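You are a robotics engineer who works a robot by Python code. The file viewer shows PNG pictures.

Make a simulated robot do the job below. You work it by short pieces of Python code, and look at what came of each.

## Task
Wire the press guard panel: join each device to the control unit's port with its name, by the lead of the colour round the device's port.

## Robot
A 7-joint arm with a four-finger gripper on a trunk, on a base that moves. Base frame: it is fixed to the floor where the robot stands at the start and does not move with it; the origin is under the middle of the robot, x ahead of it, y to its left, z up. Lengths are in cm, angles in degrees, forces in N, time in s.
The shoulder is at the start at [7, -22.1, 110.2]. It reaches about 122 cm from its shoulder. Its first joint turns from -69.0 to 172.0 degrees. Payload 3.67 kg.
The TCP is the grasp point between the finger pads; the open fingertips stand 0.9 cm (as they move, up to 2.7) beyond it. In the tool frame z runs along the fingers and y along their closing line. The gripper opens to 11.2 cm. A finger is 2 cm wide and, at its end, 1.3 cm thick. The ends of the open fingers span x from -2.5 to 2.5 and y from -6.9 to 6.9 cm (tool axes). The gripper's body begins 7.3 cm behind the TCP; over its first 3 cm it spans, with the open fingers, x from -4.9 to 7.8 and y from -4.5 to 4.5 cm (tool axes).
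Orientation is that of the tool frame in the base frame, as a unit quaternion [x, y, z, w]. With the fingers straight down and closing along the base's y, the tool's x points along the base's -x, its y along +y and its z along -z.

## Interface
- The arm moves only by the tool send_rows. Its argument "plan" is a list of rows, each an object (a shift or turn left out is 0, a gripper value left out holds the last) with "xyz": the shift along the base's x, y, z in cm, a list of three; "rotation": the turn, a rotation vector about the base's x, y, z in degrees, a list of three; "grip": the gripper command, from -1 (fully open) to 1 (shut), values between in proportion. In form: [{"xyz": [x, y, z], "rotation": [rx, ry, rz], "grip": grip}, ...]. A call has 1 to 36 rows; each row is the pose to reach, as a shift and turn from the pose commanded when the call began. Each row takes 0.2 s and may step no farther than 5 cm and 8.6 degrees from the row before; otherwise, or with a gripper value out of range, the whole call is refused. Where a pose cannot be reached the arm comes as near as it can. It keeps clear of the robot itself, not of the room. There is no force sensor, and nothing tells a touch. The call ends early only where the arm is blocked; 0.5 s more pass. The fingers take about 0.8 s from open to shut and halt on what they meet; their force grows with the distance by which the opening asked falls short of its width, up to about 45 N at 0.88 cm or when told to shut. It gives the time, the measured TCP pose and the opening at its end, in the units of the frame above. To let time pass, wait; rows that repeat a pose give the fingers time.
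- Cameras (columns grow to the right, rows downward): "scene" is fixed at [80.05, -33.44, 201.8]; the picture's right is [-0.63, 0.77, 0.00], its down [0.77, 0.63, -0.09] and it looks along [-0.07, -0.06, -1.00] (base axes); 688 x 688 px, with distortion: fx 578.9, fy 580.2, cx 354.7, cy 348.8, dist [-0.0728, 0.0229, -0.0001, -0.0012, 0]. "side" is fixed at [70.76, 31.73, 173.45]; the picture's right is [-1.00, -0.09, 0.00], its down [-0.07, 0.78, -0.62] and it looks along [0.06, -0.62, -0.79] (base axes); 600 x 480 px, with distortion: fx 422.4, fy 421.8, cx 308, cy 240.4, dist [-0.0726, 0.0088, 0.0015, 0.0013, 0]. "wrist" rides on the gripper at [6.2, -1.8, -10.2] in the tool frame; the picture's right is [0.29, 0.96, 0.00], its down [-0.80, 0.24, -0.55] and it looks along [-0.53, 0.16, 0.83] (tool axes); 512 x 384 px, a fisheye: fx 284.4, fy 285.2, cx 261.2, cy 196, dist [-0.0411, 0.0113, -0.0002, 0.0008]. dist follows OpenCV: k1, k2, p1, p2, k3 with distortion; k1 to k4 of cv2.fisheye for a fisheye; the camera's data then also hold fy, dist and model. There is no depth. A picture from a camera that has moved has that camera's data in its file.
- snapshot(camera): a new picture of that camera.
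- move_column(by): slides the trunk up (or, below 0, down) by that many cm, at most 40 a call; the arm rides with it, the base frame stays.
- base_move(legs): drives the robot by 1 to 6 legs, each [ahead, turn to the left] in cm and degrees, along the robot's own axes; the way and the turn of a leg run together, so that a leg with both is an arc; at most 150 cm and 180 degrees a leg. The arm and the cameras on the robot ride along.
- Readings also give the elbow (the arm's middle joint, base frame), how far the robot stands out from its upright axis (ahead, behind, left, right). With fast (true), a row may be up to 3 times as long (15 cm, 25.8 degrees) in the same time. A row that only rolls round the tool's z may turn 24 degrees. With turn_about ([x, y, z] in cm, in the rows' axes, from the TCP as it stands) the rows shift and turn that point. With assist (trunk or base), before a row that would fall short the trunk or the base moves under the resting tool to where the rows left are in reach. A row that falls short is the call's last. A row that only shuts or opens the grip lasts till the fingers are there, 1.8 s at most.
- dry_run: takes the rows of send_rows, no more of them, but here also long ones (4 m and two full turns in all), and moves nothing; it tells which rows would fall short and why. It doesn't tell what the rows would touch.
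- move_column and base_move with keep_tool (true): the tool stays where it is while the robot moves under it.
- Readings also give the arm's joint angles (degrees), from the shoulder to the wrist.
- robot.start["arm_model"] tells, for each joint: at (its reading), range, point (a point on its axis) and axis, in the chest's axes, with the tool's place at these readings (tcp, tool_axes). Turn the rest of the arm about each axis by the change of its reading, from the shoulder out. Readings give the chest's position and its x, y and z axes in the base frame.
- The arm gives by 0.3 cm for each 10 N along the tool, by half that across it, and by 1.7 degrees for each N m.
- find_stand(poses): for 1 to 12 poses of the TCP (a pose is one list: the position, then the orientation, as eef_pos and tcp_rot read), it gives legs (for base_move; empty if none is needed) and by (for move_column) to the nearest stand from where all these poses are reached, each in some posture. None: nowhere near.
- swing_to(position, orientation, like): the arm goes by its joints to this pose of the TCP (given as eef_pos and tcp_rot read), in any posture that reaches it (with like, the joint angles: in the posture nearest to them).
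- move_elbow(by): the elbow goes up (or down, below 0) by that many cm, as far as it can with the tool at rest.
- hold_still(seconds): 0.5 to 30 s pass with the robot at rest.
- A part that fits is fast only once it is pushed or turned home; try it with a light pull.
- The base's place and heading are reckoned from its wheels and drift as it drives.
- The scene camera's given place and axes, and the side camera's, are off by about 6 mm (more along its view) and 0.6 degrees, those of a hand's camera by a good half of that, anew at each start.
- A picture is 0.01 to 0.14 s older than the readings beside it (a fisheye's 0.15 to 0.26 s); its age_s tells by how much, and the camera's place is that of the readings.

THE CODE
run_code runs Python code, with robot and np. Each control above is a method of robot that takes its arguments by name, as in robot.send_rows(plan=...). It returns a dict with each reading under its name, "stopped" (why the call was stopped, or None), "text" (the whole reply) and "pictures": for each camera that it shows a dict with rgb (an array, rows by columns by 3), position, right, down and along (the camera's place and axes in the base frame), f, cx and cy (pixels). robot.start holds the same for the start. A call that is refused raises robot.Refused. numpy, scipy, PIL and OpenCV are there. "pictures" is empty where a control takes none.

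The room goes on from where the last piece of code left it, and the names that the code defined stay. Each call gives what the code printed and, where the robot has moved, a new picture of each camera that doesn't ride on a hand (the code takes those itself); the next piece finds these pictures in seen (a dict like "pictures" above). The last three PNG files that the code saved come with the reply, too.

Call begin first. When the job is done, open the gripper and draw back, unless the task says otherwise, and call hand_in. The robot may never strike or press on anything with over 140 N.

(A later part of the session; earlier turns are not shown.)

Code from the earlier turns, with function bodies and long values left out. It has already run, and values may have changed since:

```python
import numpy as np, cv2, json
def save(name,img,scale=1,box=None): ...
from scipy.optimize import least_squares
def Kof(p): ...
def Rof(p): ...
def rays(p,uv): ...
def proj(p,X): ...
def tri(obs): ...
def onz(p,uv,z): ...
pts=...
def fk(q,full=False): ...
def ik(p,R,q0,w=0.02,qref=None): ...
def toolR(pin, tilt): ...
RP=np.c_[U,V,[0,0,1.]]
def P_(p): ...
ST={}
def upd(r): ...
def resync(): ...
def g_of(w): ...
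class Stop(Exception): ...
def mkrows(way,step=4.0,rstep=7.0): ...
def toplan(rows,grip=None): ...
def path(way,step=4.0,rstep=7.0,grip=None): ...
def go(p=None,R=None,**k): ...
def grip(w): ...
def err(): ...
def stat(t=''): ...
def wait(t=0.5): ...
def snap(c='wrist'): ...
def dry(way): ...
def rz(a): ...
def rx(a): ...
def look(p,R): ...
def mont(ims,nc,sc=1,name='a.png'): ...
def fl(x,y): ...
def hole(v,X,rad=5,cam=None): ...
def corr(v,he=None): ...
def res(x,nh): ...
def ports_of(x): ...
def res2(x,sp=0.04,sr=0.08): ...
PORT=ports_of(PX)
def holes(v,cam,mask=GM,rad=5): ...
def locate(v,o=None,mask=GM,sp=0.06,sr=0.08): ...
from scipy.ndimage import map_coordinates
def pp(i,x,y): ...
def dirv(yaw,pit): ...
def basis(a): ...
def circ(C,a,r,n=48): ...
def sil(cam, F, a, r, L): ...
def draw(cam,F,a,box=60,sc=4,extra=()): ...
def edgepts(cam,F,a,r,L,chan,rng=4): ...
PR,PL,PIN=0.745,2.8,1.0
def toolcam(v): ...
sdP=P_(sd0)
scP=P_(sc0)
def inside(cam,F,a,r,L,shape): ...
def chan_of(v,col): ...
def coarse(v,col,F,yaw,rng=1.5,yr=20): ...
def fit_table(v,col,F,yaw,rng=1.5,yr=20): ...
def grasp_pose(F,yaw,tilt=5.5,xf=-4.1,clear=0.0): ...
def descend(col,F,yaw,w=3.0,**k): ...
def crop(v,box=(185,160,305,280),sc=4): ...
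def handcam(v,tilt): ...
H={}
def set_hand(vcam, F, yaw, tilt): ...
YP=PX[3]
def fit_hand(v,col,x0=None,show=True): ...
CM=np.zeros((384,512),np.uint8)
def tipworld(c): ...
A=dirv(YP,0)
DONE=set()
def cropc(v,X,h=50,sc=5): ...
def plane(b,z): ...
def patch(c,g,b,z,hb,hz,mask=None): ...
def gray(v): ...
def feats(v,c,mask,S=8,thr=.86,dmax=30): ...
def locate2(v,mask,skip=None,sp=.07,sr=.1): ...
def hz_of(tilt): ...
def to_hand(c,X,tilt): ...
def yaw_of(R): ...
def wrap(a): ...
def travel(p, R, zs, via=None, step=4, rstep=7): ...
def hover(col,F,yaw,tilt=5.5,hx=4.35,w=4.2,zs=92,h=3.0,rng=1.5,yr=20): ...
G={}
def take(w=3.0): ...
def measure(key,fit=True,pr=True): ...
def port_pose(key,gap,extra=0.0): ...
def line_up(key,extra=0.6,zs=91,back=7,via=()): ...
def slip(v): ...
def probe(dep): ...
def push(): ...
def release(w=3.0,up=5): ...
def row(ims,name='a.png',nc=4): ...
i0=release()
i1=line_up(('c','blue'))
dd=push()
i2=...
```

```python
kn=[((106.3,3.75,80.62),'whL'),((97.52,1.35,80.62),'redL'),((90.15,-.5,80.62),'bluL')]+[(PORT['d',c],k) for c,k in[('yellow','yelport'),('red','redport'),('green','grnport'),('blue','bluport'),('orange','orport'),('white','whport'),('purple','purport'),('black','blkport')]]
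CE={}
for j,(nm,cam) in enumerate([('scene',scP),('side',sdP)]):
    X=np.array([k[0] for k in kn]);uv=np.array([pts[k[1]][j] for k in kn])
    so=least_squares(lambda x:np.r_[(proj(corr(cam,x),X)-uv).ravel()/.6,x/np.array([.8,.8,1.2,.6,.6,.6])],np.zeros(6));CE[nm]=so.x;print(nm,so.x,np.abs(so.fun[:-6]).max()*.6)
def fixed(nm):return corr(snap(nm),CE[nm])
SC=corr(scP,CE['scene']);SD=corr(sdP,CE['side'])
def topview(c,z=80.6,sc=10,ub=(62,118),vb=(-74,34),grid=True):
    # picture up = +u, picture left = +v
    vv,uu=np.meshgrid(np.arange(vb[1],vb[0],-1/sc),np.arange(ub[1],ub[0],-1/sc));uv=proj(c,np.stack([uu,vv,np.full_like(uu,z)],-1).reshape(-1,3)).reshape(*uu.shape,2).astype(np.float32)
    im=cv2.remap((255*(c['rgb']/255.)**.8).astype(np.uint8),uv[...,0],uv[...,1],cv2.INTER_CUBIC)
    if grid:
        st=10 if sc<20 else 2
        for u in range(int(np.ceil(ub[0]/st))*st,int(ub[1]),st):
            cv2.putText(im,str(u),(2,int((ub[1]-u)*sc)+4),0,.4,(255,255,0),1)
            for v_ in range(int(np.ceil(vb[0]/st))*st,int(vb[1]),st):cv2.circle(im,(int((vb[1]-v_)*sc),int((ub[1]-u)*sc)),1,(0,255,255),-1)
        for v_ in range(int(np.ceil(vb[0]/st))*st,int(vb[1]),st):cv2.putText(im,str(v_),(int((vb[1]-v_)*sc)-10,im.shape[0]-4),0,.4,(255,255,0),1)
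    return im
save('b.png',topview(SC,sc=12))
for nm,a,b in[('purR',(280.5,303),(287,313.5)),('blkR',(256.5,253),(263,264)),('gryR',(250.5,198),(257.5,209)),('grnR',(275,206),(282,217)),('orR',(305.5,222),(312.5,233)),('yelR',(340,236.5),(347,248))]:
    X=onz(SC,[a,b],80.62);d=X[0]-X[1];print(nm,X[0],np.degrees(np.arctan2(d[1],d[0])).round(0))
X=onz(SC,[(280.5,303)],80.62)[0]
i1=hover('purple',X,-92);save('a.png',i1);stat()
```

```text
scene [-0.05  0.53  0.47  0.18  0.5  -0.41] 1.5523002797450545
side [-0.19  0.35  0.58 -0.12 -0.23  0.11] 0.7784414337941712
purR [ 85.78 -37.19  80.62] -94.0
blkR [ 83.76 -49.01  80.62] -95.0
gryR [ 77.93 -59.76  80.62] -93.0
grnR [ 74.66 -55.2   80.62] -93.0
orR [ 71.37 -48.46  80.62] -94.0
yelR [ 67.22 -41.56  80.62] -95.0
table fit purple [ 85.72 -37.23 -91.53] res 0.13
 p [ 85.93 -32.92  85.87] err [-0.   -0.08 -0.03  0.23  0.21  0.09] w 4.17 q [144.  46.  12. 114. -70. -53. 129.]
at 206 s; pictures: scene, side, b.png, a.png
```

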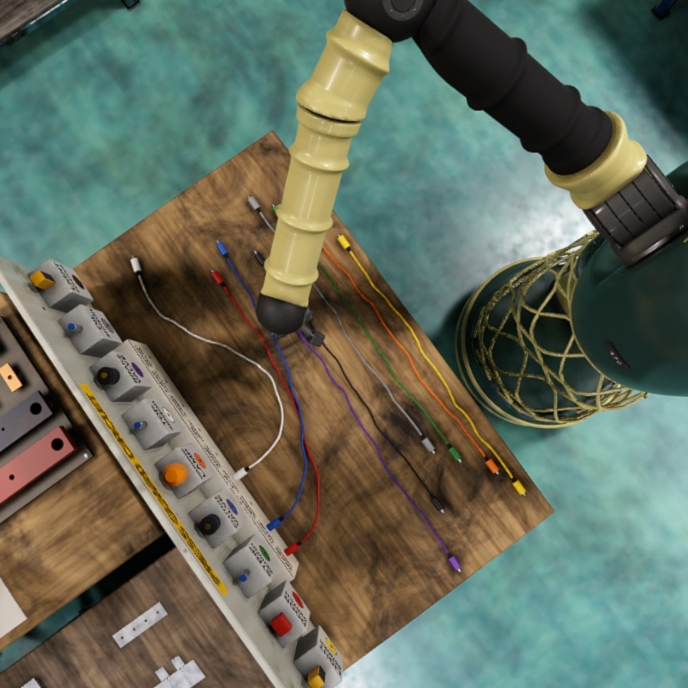

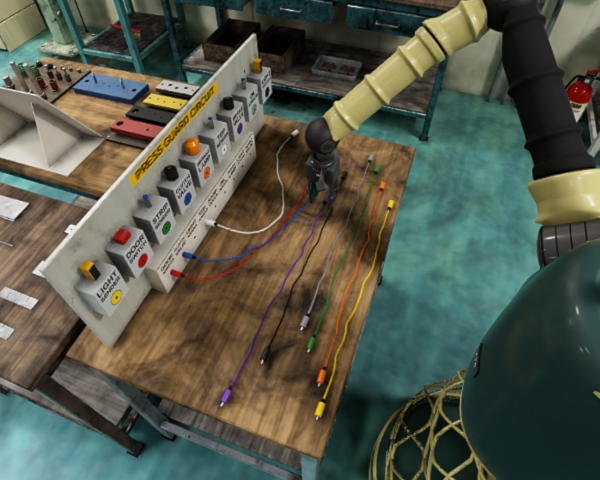

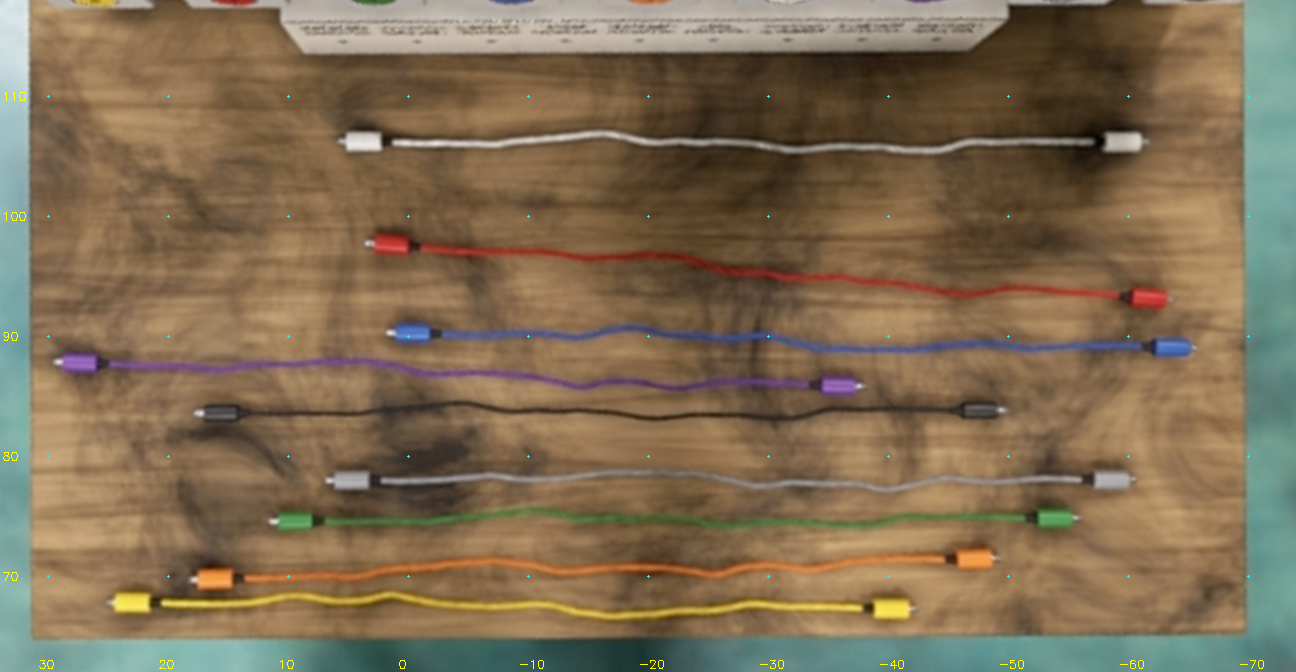

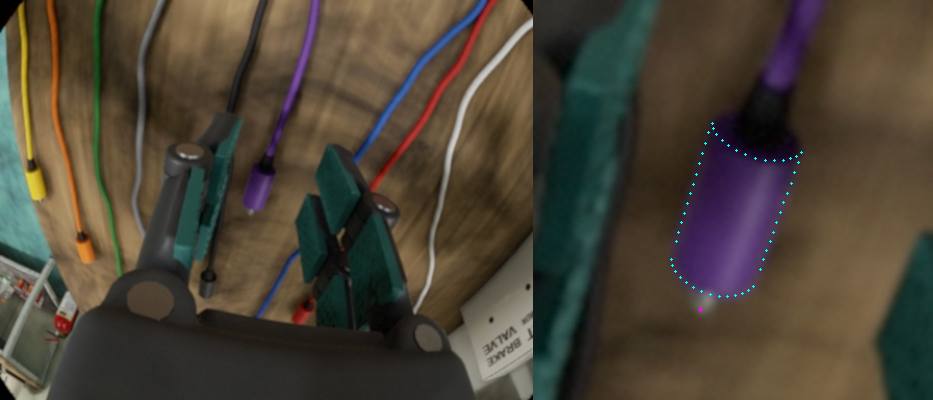

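```python
def sweep(p,yaw,w0=1.1,w1=4.4):
    R=toolR(dirv(yaw,0),0);grip(w0);p=np.array([p[0],p[1],79.97+2.7+.06])
    path([(p+[0,0,3],R),(p,R)],step=1.5);wait();print(' sweep err',err()[:3])
    for w in np.linspace(w0,w1,4)[1:]:grip(w)
    grip(w1-.6);go(p+[0,0,3.2],step=1.5)
a=dirv(G['yaw'],0);sweep(G['F']-a*6.7,G['yaw'])
i1=hover('purple',G['F'],G['yaw'],zs=86);i2=take(2.8);row([i1,i2])
```

```text
sweep err [0.07 0.08 0.05]
table fit purple [ 85.81 -37.32 -91.5 ] res 0.11
table fit purple [ 85.71 -37.16 -91.35] res 0.12
 in hand frame [ 4.24  0.21 -2.72] dyaw 0.2
table fit purple [ 85.88 -37.26 -91.52] res 0.09
 touch err 0.23 height over touch 0.06
 prior [ 4.49  0.13 -2.33  0.    0.  ]
 width 1.53 1.53
hand fit [ 4.52  0.11 -2.33 -0.14 -0.03] res 0.11
at 220 s; pictures: scene, side, a.png
```

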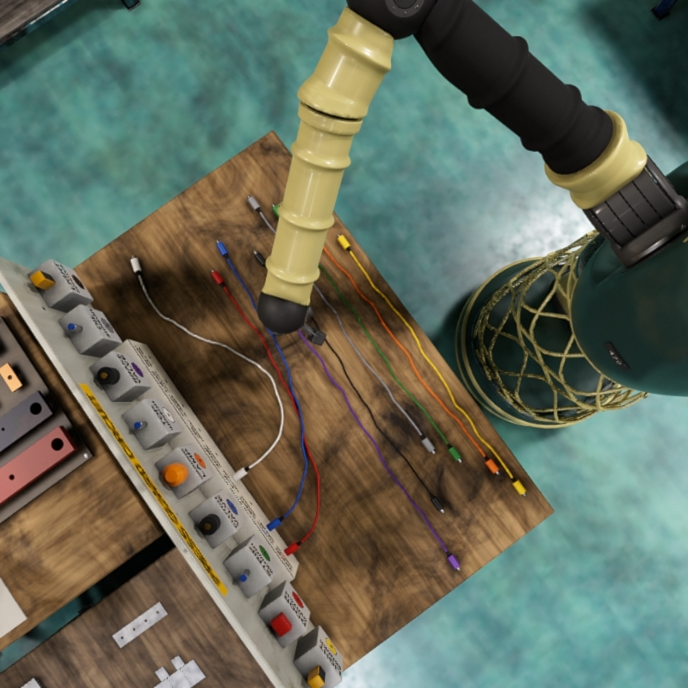

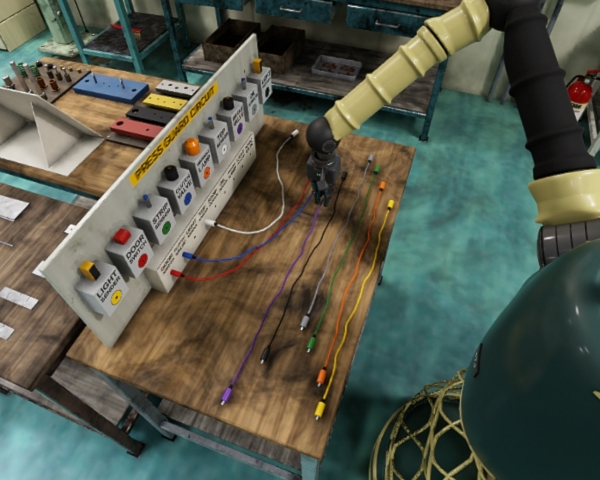

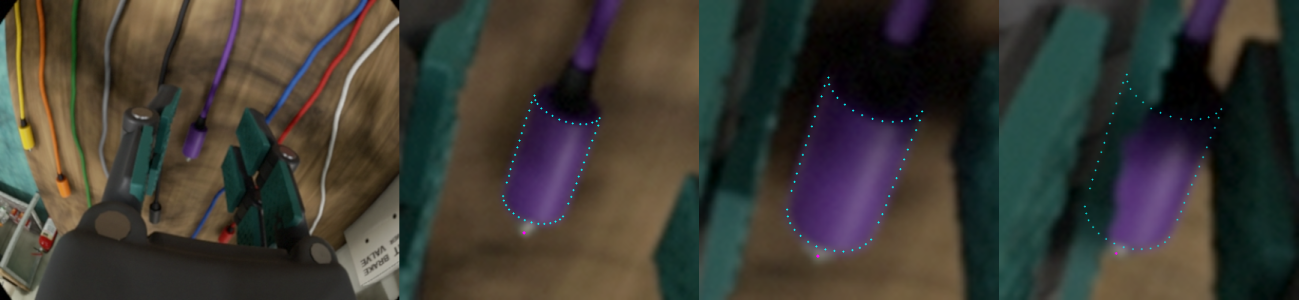

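```python
def plug_in(key,park=(80,-20,104),**k):
    i1=line_up(key,**k);dd=push()
    if dd>.93:
        i2=release();row([i1,i2])
        if park is not None: travel(np.array(park,float),toolR((1,0),5.5),max(park[2]-8,ST['cp'][2]))
    else: row([i1,crop(ST['v'],(200,170,300,270),4)])
    return dd
plug_in(('c','purple'),park=(84,-45,100))
```

```text
hand fit [ 4.52  0.05 -2.33 -1.06 -0.06] res 0.08
  n 10 res 0.07 tip [-2.39 -0.06 -0.04] axis [-0.8  0.5] err [ 0.19 -0.05 -0.12 -0.05 -0.03  0.19] w 1.53
hand fit [ 4.51  0.06 -2.33 -0.72  0.04] res 0.1
  n 17 res 0.08 tip [-1.04  0.05 -0.02] axis [-0.3  0.4] err [ 0.18 -0.07 -0.11 -0.05 -0.03  0.19] w 1.53
hand fit [ 4.51  0.06 -2.33 -0.48 -0.02] res 0.12
  n 17 res 0.07 tip [-1.03  0.04  0.04] axis [-0.1  0.5] err [ 0.06  0.08  0.06 -0.05 -0.03  0.19] w 1.53
hand fit [ 4.52  0.07 -2.33 -0.3   0.03] res 0.12
  n 18 res 0.08 tip [-1.02 -0.02  0.06] axis [-0.   0.5] err [ 0.05  0.05 -0.05 -0.05 -0.03  0.19] w 1.53
hand fit [ 4.51  0.06 -2.33 -0.52  0.01] res 0.09
  n 20 res 0.07 tip [-1.02 -0.03  0.06] axis [-0.2  0.5] err [ 0.05  0.03  0.01 -0.05 -0.03  0.19] w 1.53
  cmd 0.50 depth 0.23 slip -0.02(0.99) lat [-0.04 -0.07] err [-0.13 -0.02  0.   -0.2   0.3   0.07] w 1.53 n 25
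  cmd 1.15 depth 0.81 slip -0.02(0.99) lat [-0.06 -0.07] err [-0.2  -0.04  0.04 -0.2   0.3   0.07] w 1.53 n 25
  cmd 1.34 depth 0.93 slip 0.00(0.98) lat [-0.06 -0.09] err [-0.24 -0.09  0.16 -0.14  0.65  0.19] w 1.53 n 24
  cmd 1.47 depth 0.91 slip -0.02(0.98) lat [-0.07 -0.08] err [-0.36 -0.1   0.18 -0.25  0.64  0.07] w 1.53 n 25
  cmd 1.60 depth 0.91 slip -0.02(0.98) lat [-0.07 -0.09] err [-0.47 -0.1   0.19 -0.31  1.09  0.06] w 1.53 n 25
  cmd 1.73 depth 0.91 slip -0.02(0.99) lat [-0.08 -0.09] err [-0.6  -0.11  0.21 -0.19  1.11 -0.05] w 1.53 n 25
  LAG LIMIT
at 238 s; pictures: scene, side, a.png
```

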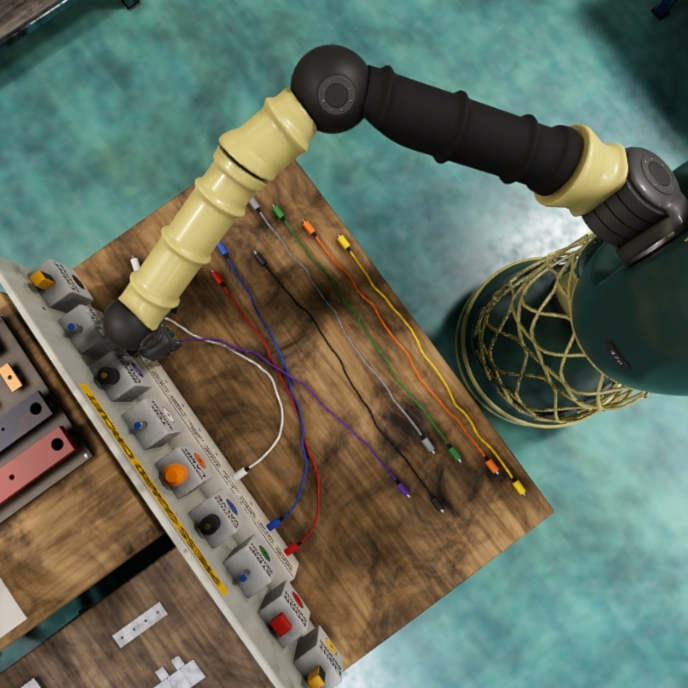

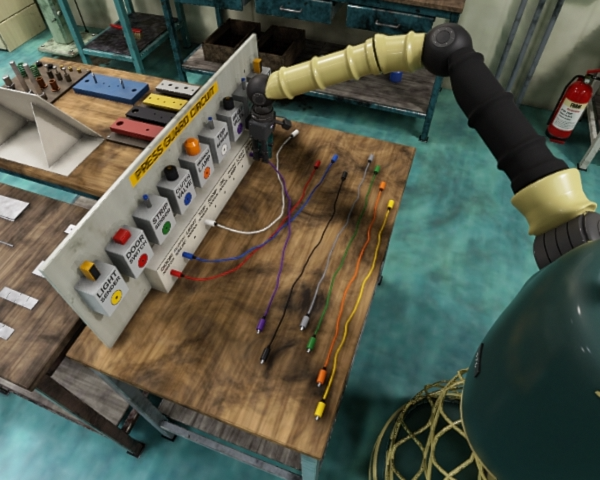

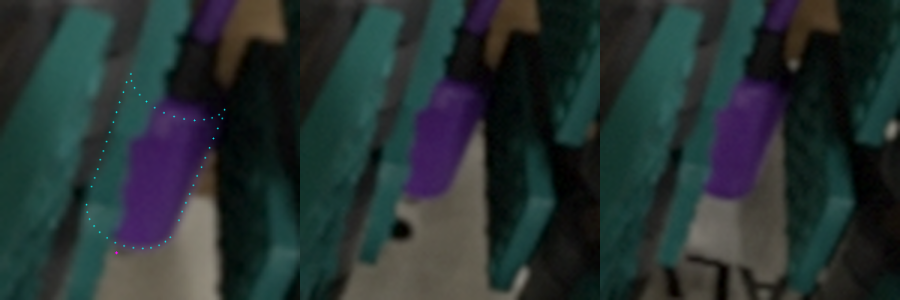

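```python
i2=release()
def gapview(key,side=1):
    P=PORT[key];z=P[2]+6.3
    travel(np.array([107.3,P[1]+side*4.0,z]),toolR((0,side),0),z+.5);wait();q=snap();c=corr(q)
    return np.hstack([draw(c,P,A,40,5),cropc(c,P-A*1.4,40,5)])
i3=gapview(('c','purple'))
mont([np.hstack([i2,i3])],1)
```

```text
at 245 s; pictures: scene, side, a.png
```

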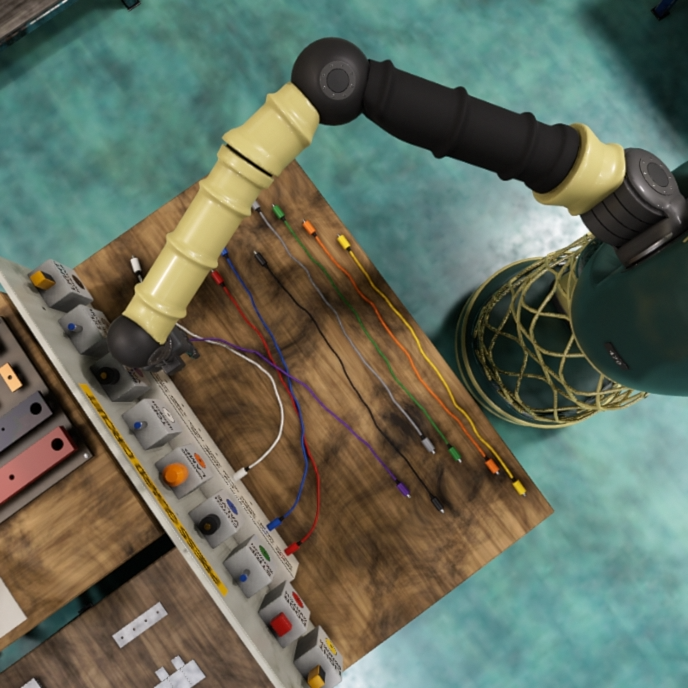

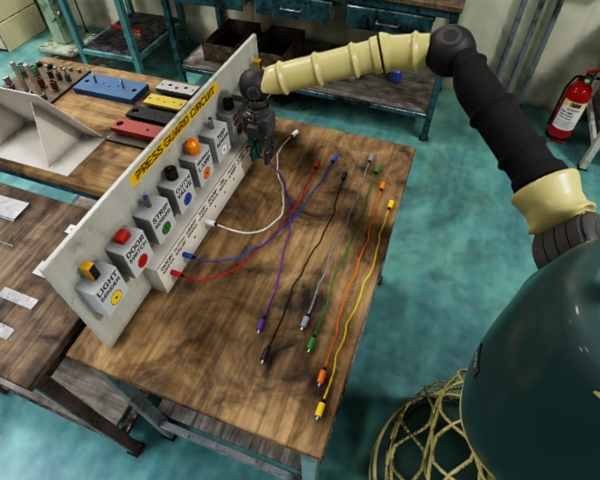

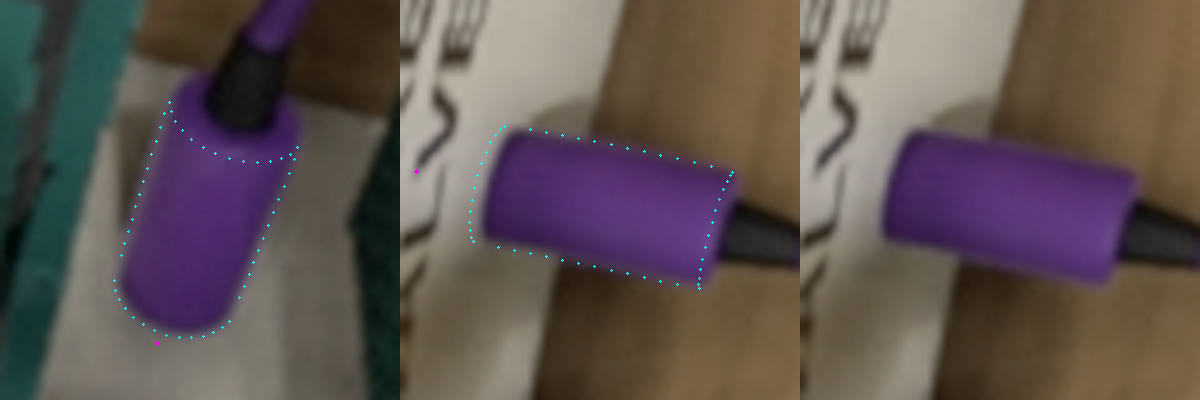

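```python
X=onz(SC,[(256.5,253)],80.62)[0];print(X)
i1=hover('black',X,-93);save('a.png',i1)
```

```text
[ 83.76 -49.01  80.62]
table fit black [ 83.87 -48.83 -87.29] res 0.21
at 253 s; pictures: scene, side, a.png
```

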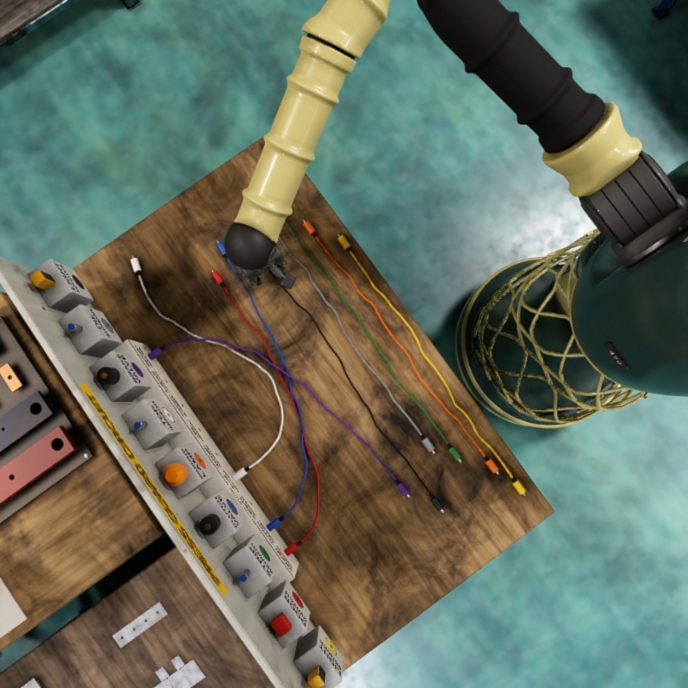

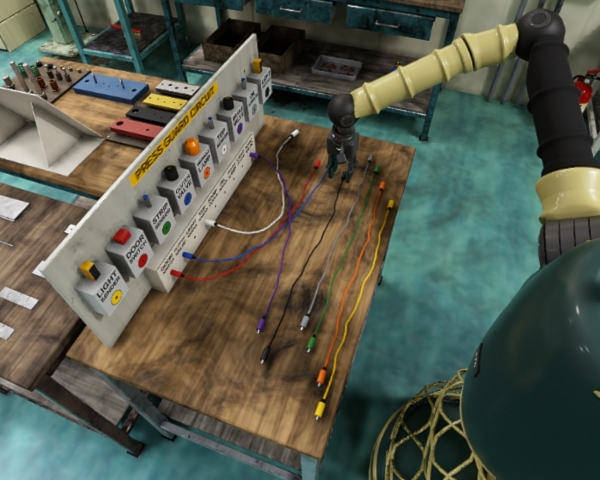

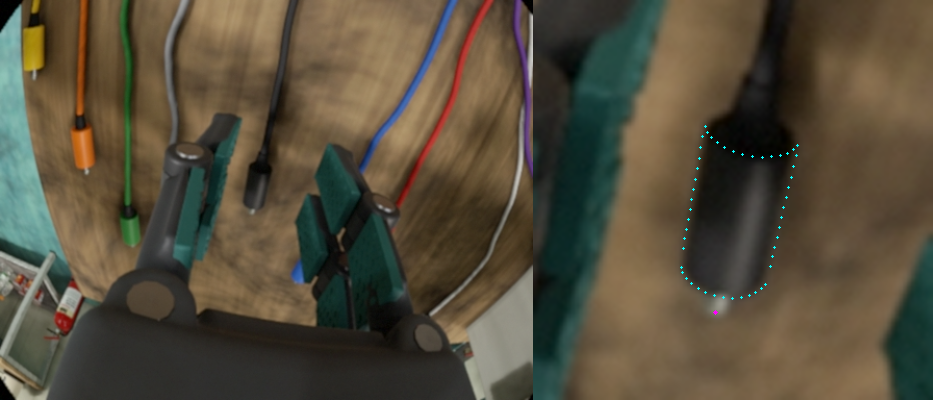

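```python
G['hx']=4.3
i2=take();i3=line_up(('c','black'));row([i2,i3])
```

```text
table fit black [ 83.96 -48.87 -86.73] res 0.23
 in hand frame [ 4.48  0.18 -3.01] dyaw 0.6
table fit black [ 83.74 -48.97 -87.22] res 0.18
 touch err 0.24 height over touch 0.07
 prior [ 4.28  0.1  -2.33  0.    0.  ]
 width 1.53 1.53
hand fit [ 4.45  0.12 -2.33  0.75 -0.09] res 0.17
hand fit [ 4.4   0.09 -2.33  1.05  0.07] res 0.12
  n 6 res 0.05 tip [-2.47  0.05  0.06] axis [0.8 0.6] err [0.1  0.   0.08 0.08 0.1  0.14] w 1.53
hand fit [ 4.4   0.08 -2.33 -0.23 -0.06] res 0.12
  n 13 res 0.06 tip [-1.02 -0.01  0.05] axis [-0.5  0.4] err [-0.02  0.01  0.08  0.08  0.1   0.27] w 1.53
hand fit [ 4.42  0.08 -2.33 -0.1  -0.14] res 0.16
  n 13 res 0.09 tip [-0.96  0.01 -0.03] axis [-0.4  0.3] err [-0.04 -0.01  0.    0.08  0.1   0.14] w 1.53
at 267 s; pictures: scene, side, a.png
```

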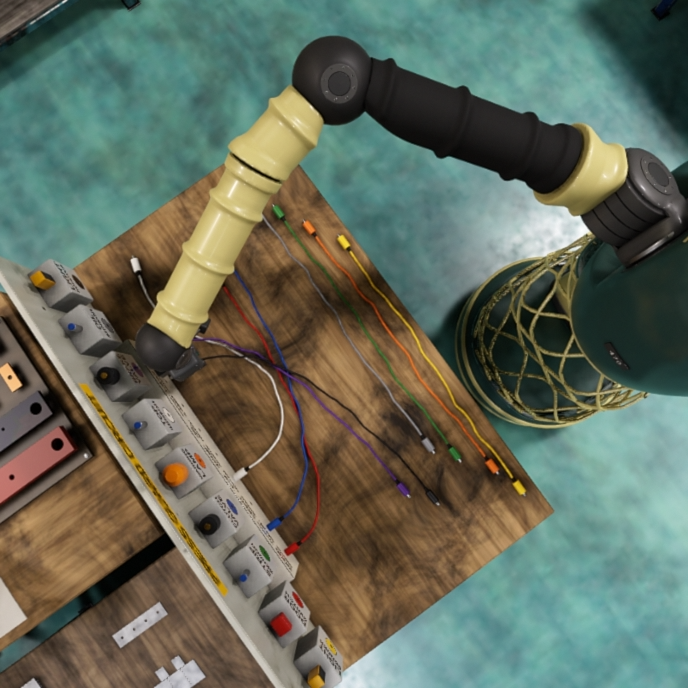

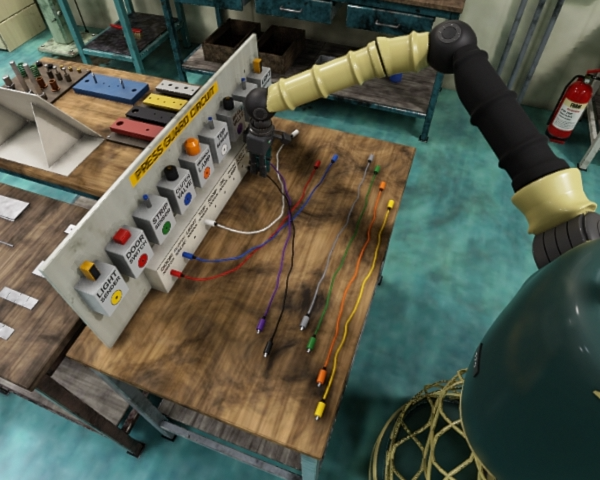

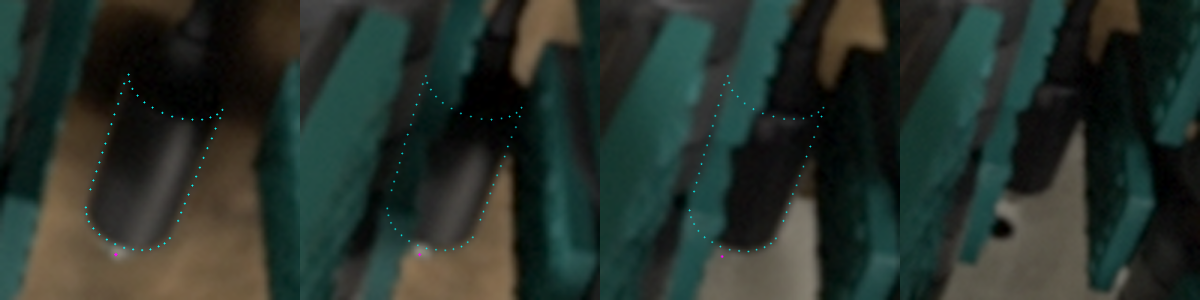

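```python
def push():
    dd=probe(.5)
    if dd<.12:
        go(G['p0']-A*1.0,step=.5);raise Stop('pin did not enter')
    last=probe(1.15);dep=min(1.15+(1.0-last),1.45)
    while True:
        dd=probe(dep)
        if dd>=.88 and dd-last<.035 and dep-dd>.45:print('  HOME');break
        if dep-dd>.7:print('  LAG LIMIT');break
        last=dd;dep+=.13
    return dd
G['p0']=G['p0']+np.array([0,-.04,0])
dd=push()
if dd>.88:
    i2=release()
    travel(np.array([107.3,-34,91]),toolR((0,1),0),91);wait();c=corr(snap())
    mont([np.hstack([i2]+[draw(c,PORT['c',k],A,40,5) for k in('purple','black')])],1)
```

```text
cmd 0.50 depth 0.34 slip 0.00(0.98) lat [-0.05 -0.02] err [-0.06  0.08  0.07  0.13  0.57  0.39] w 1.53 n 27
  cmd 1.15 depth 0.85 slip 0.00(0.98) lat [-0.05 -0.03] err [-0.21 -0.07  0.01  0.02  0.56  0.27] w 1.53 n 28
  cmd 1.30 depth 1.00 slip 0.00(0.98) lat [-0.06 -0.03] err [-0.06  0.15  0.1   0.02  0.56  0.27] w 1.53 n 29
  cmd 1.43 depth 1.00 slip 0.00(0.98) lat [-0.06 -0.03] err [-0.19  0.13  0.11 -0.    0.67  0.38] w 1.53 n 28
  cmd 1.56 depth 1.00 slip 0.00(0.98) lat [-0.06 -0.04] err [-0.31  0.13  0.12  0.2   0.93  0.28] w 1.53 n 29
  HOME
at 279 s; pictures: scene, side, a.png
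```

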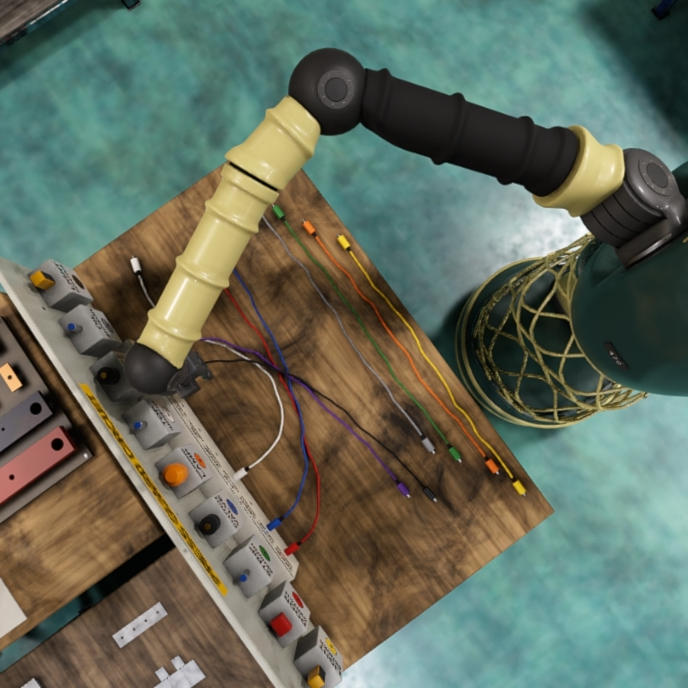

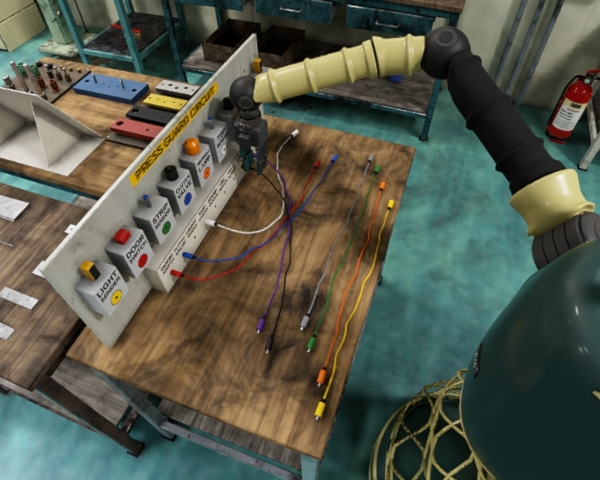

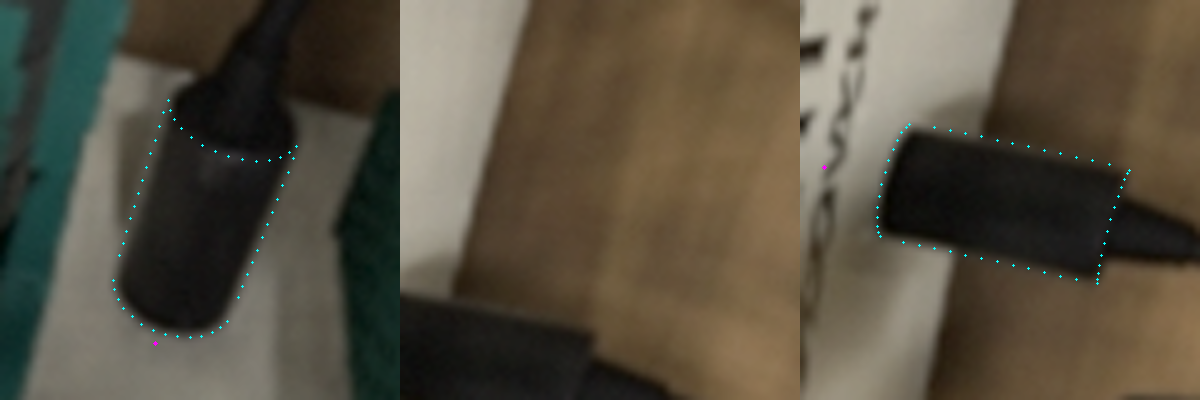

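```python
def prof(c,col,P):
    # position along the port axis of the barrel's front and rear, along its top line
    b,cc=basis(A);d=c['position']-P;n=d-A*(d@A);n/=np.linalg.norm(n);t=np.cross(A,n)
    ss=np.arange(-3.6,.8,.02);out=[]
    f=c['rgb'].astype(float)
    for ph in(-1.0,-.8,.8,1.0):
        X=P+PR*(n*np.cos(ph)+t*np.sin(ph))+ss[:,None]*A;uv=proj(c,X)
        pr=np.stack([map_coordinates(f[...,k]**2,[uv[:,1],uv[:,0]],order=1) for k in range(3)],-1);g=np.linalg.norm(pr[6:]-pr[:-6],axis=1);sm=ss[3:-3];r_=[]
        for cen in(0,-PL):
            m=np.abs(sm-cen)<.4;w=np.clip(g[m]-.6*g[m].max(),0,None);r_.append((w*sm[m]).sum()/w.sum()-cen)
        out.append(r_)
    return np.median(out,0)
for vv in(-39,-41):
    go((107.3,vv,91.5));wait();c=corr(snap())
    print(vv,[(k,prof(c,k,PORT['c',k])) for k in('purple','black')])
mont([np.hstack([draw(c,PORT['c',k],A,40,5) for k in('purple','black')])],1)
```

```text
-39 [('purple', array([-0.03, -0.06])), ('black', array([ 0.02, -0.04]))]
-41 [('purple', array([-0.03, -0.17])), ('black', array([-0.1 , -0.32]))]
at 282 s; pictures: scene, side, a.png
```

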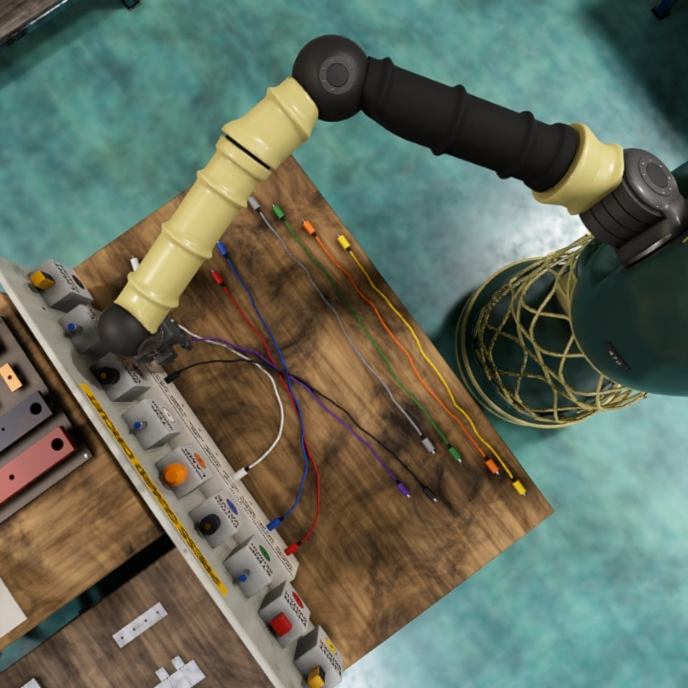

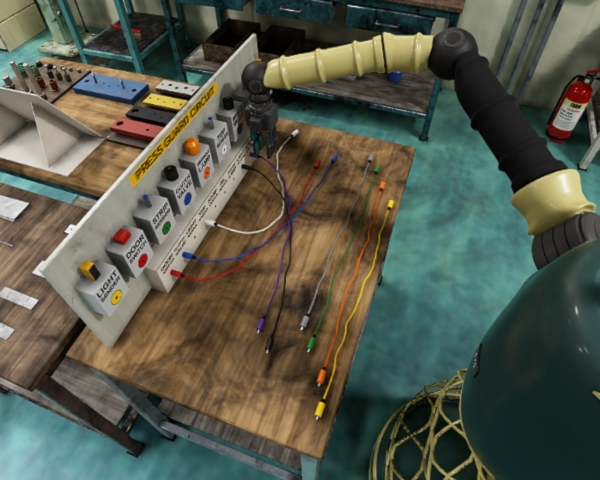

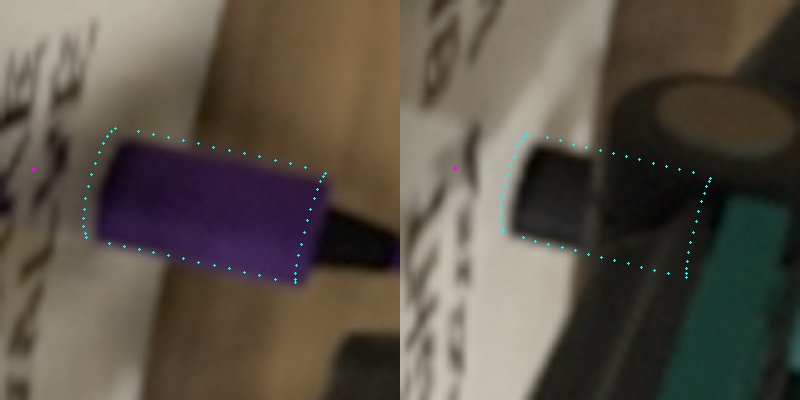

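```python
AIM=np.array([0,-.045,-.02])
def line_up(key,extra=0.6,zs=91,back=7,via=()):
    p,R=port_pose(key,2.5,extra);pb=p-A*(back-2.5)
    for q_ in via: travel(np.array(q_[0],float),toolR(dirv(q_[1],0),H['tilt']),min(zs,q_[0][2]),step=3,rstep=6)
    travel(pb+[0,0,1.5],R,zs,step=3,rstep=6);go(p,R,step=2)
    d,a,im=measure(key);G['im0']=im;G['x0']=H['x'].copy();tg=AIM+[-1.0,0,0]
    go(ST['cp']-rz(YP)@(d-tg),step=1)
    for i in range(3):
        d,a,_=measure(key,fit=(key[0]=='c'))
        if np.abs((d-tg)[1:]).max()<0.04 or i==2:break
        go(ST['cp']-rz(YP)@(d-tg)*[.5,.7,.7])
    G['p0']=ST['cp']-rz(YP)@((d-AIM)*[1,.7,.7]);G['key']=key;G['vref']=ST['v'];G['xref']=H['x'].copy();G['e0']=err()
    return np.hstack([cv2.resize(im,(400,400)),crop(ST['v'],(200,170,300,270),4)])
def plug_in(key,park=None,pre=(),**k):
    i1=line_up(key,**k);row(list(pre)+[i1],'a.png');dd=push()
    if dd>.88:
        i2=release();row(list(pre)+[i1,i2])
        if park is not None: travel(np.array(park,float),toolR((1,0),5.5),max(park[2]-8,ST['cp'][2]))
    else: row(list(pre)+[i1,crop(ST['v'],(200,170,300,270),4)])
    return dd
i1=hover('grey',(78.0,6.0),90,hx=4.3);i2=take();row([i1,i2])
```

```text
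table fit grey [77.93  6.07 90.33] res 0.24
table fit grey [77.84  6.14 90.1 ] res 0.23
 in hand frame [ 4.24  0.26 -2.91] dyaw -0.2
table fit grey [77.9   6.04 90.23] res 0.17
 touch err 0.18 height over touch 0.01
 prior [ 4.25  0.25 -2.33  0.    0.  ]
 width 1.5 1.5
hand fit [ 4.36  0.14 -2.33  0.28 -0.26] res 0.3
at 294 s; pictures: scene, side, a.png
```

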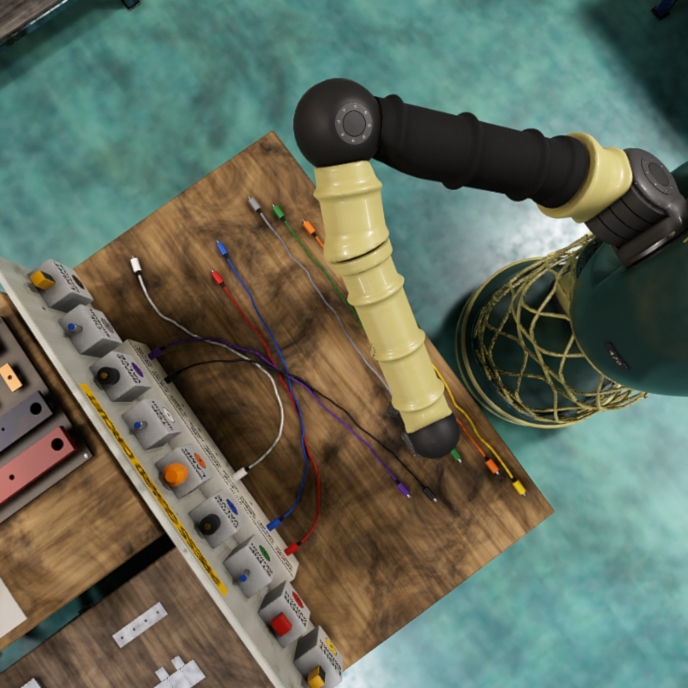

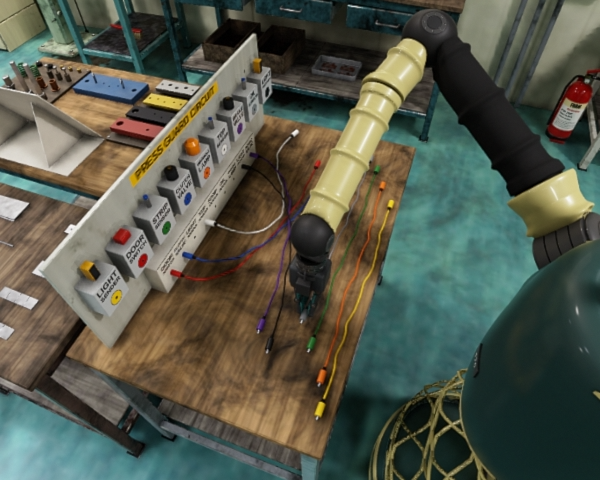

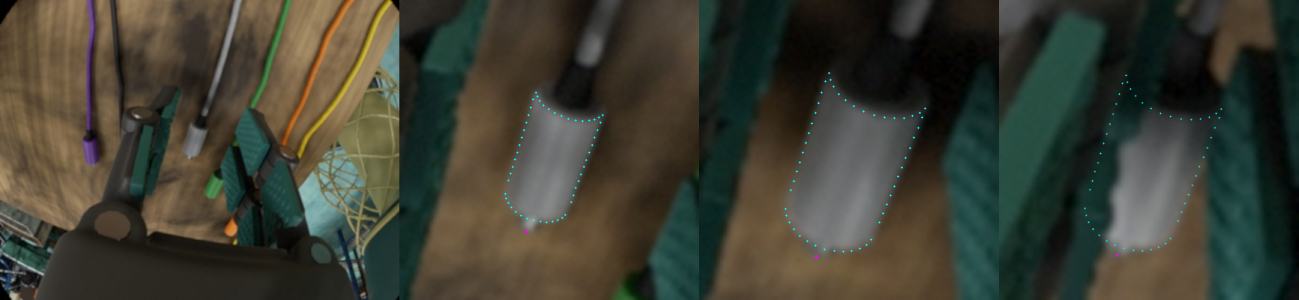

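```python
def fit_hand(v,col,x0=None,show=True):
    hc=handcam(v,H['tilt']);ch=chan_of(v,col);x=np.array(H['x'] if x0 is None else x0,float);pri=H['pri']
    if col in('white','grey'):
        f=cv2.GaussianBlur(v['rgb'].astype(np.float32),(0,0),.6);ch=(f[...,2]/(f[...,:2].max(2)+3))*100+(0.15*f[...,0] if col=='white' else 0)
    for it in range(5):
        a=dirv(x[3],x[4]);e=edgepts(hc,x[:3],a,PR,PL,ch,4 if it<2 else 2);P,lab=sil(hc,x[:3],a,PR,PL)
        rel=P-x[:3];side=rel[:,1];s_=-(rel@a)
        use=((lab=='s')&(side>0)&(s_<2.3))|((lab=='f')&(side>-0.2))
        wt=use*np.clip(e[2]/np.percentile(e[2][use],60),0,1)
        so=least_squares(lambda y:np.r_[((proj(hc,sil(hc,y[:3],dirv(y[3],y[4]),PR,PL)[0])-e[0])*e[1]).sum(1)*wt/.4,(y-pri)/[.3,.2,.02,2,1.0]],x,loss='soft_l1',f_scale=1);x=so.x
    H['x']=x;print('hand fit',x,'res',(np.abs(so.fun[:-5][use]).mean()*.4).round(2))
    return draw(hc,x[:3],dirv(x[3],x[4]),40,6)
i1=line_up(('c','grey'),via=[((92,-4,90),50)]);save('a.png',i1)
```

```text
hand fit [ 4.32  0.11 -2.33 -3.37 -0.06] res 0.25
  n 25 res 0.08 tip [-2.51 -0.04  0.17] axis [-3.3  0.5] err [-0.02 -0.01  0.08  0.08 -0.01  0.1 ] w 1.5
hand fit [ 4.29  0.14 -2.33 -2.48 -0.12] res 0.39
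  n 29 res 0.08 tip [-1.04  0.03 -0.06] axis [-2.4  0.5] err [-0.03  0.01  0.11  0.08 -0.01  0.1 ] w 1.5
hand fit [ 4.29  0.14 -2.33 -2.25 -0.05] res 0.36
  n 29 res 0.08 tip [-1.03  0.03 -0.05] axis [-2.2  0.6] err [-0.04  0.06  0.08  0.2   0.    0.11] w 1.5
hand fit [ 4.28  0.14 -2.33 -2.22 -0.03] res 0.45
  n 32 res 0.08 tip [-1.02 -0.03 -0.01] axis [-2.2  0.5] err [ 0.07  0.15  0.06  0.08 -0.01  0.1 ] w 1.5
at 304 s; pictures: scene, side, a.png
```

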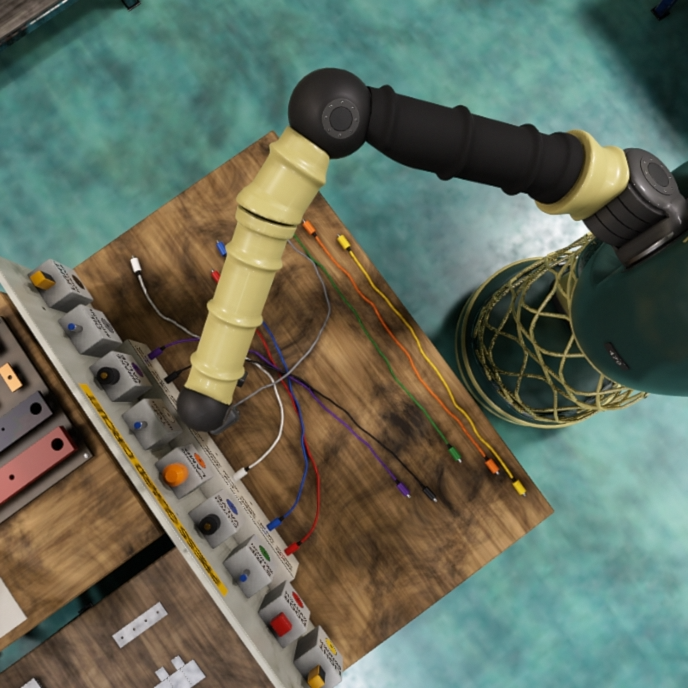

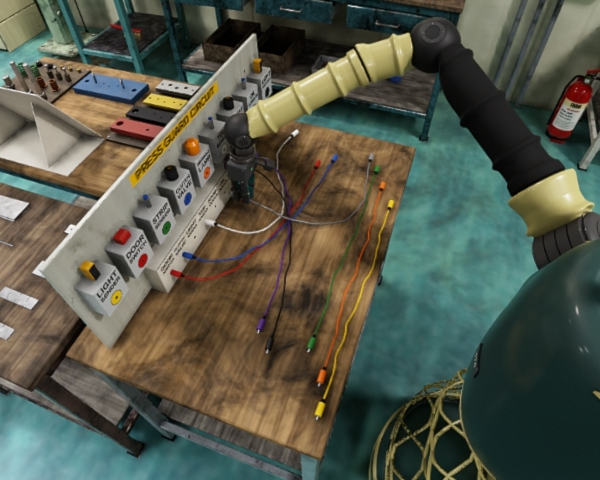

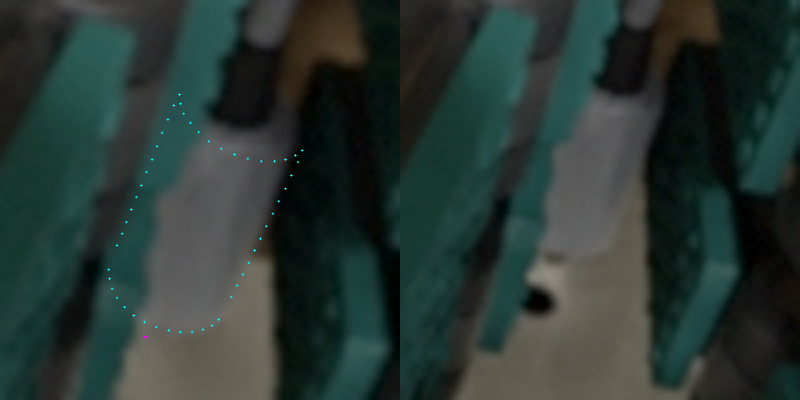

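```python
dd=push()
if dd>.88:
    i0=release();i1=hover('green',(74.66,-55.2),-91,hx=4.3);save('a.png',np.hstack([i0,i1]));stat()
```

```text
cmd 0.50 depth 0.33 slip 0.00(1.00) lat [-0.05 -0.03] err [-0.08  0.03  0.15 -0.06  0.09  0.32] w 1.5 n 42
  cmd 1.15 depth 0.90 slip 0.00(0.99) lat [-0.05 -0.04] err [-0.2   0.14  0.04  0.15  0.34  0.22] w 1.5 n 47
  cmd 1.25 depth 0.98 slip 0.00(0.99) lat [-0.05 -0.03] err [-0.2   0.16  0.07  0.13  0.46  0.22] w 1.5 n 48
  cmd 1.38 depth 0.99 slip 0.00(0.99) lat [-0.05 -0.04] err [-0.32  0.15  0.09  0.11  0.57  0.33] w 1.5 n 45
  cmd 1.51 depth 0.99 slip 0.00(0.99) lat [-0.05 -0.04] err [-0.44  0.15  0.09  0.12  0.57  0.22] w 1.5 n 45
  HOME
table fit green [ 74.79 -55.09 -90.02] res 0.17
 p [ 74.6  -50.82  85.91] err [-0.14  0.08  0.01 -0.12 -0.19  0.16] w 4.16 q [148.  96.  34. 117. -99. -96. 114.]
at 318 s; pictures: scene, side, a.png
```

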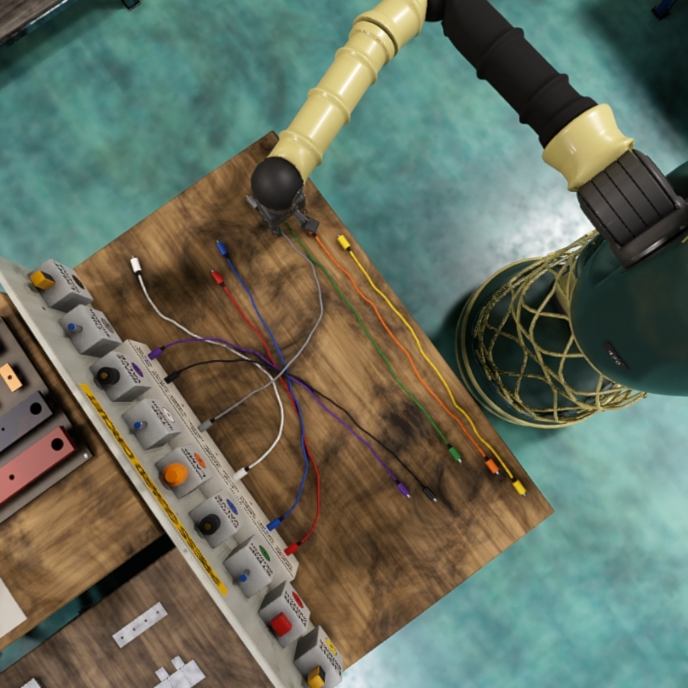

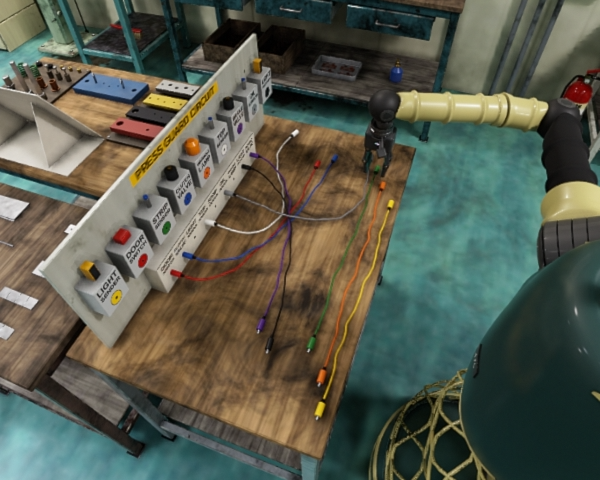

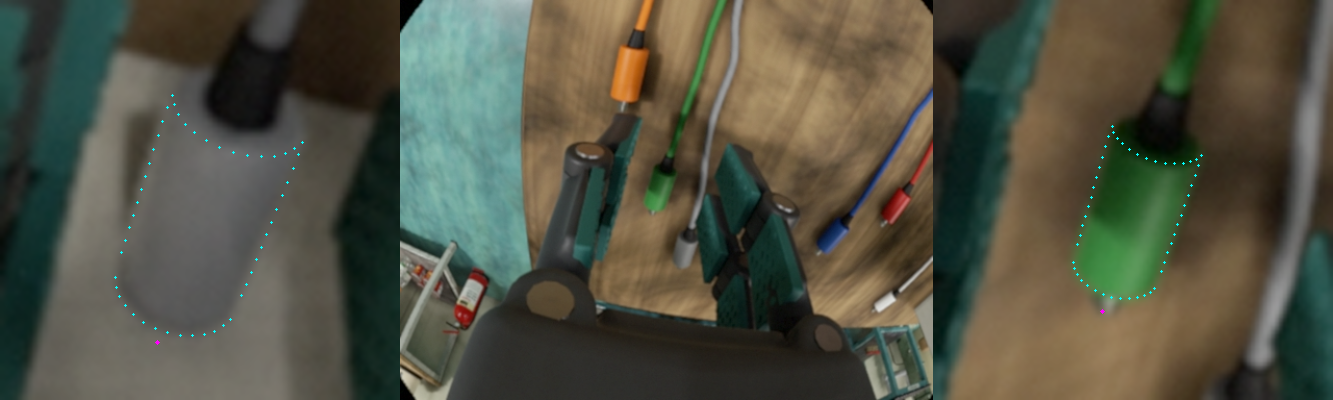

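```python
def elbow(by):
    r=upd(robot.move_elbow(by=by));print('elbow',RP.T@np.array(r['elbow']),ST['q'].round(0),r['stopped'],err())
def foot(c,F,yaw,hx,w=3.0,z=80.2,sc=30):
    a=dirv(yaw,0);b=np.array([-a[1],a[0],0]);aa,bb=np.meshgrid(np.arange(2.5,-10.83,-1/sc)[:400],np.arange(6.66,-6.7,-1/sc)[:400],indexing='ij')
    X=np.r_[F[:2],z]+aa[...,None]*a+bb[...,None]*b;uv=proj(c,X.reshape(-1,3)).reshape(*aa.shape,2).astype(np.float32)
    im=cv2.remap((255*(c['rgb']/255.)**.75).astype(np.uint8),uv[...,0],uv[...,1],cv2.INTER_CUBIC)
    o=-hx+2.7*np.sin(np.radians(G['tilt']))
    for sg in(1,-1):
        for x0,x1 in((.5,2.5),(-2.5,-.5)):
            cv2.rectangle(im,(int((6.66-sg*w/2)*sc),int((2.5-o-x0)*sc)),(int((6.66-sg*(w/2+1.3))*sc),int((2.5-o-x1)*sc)),(255,255,0),1)
    return im
elbow(20);wait();c=corr(snap());G['F'],G['yaw']=fit_table(c,'green',G['F'],G['yaw'])
sv=fixed('scene');save('a.png',np.hstack([foot(c,G['F'],G['yaw'],4.3,2.6),foot(sv,G['F'],G['yaw'],4.3,2.6)]))
```

```text
elbow [ 29.52 -64.3  110.34] [123.  94.  53. 117. -99. -90. 114.] None [-0.12  0.05  0.04 -0.21 -0.12  0.16]
table fit green [ 74.78 -55.1  -90.13] res 0.16
at 324 s; pictures: scene, side, a.png
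```

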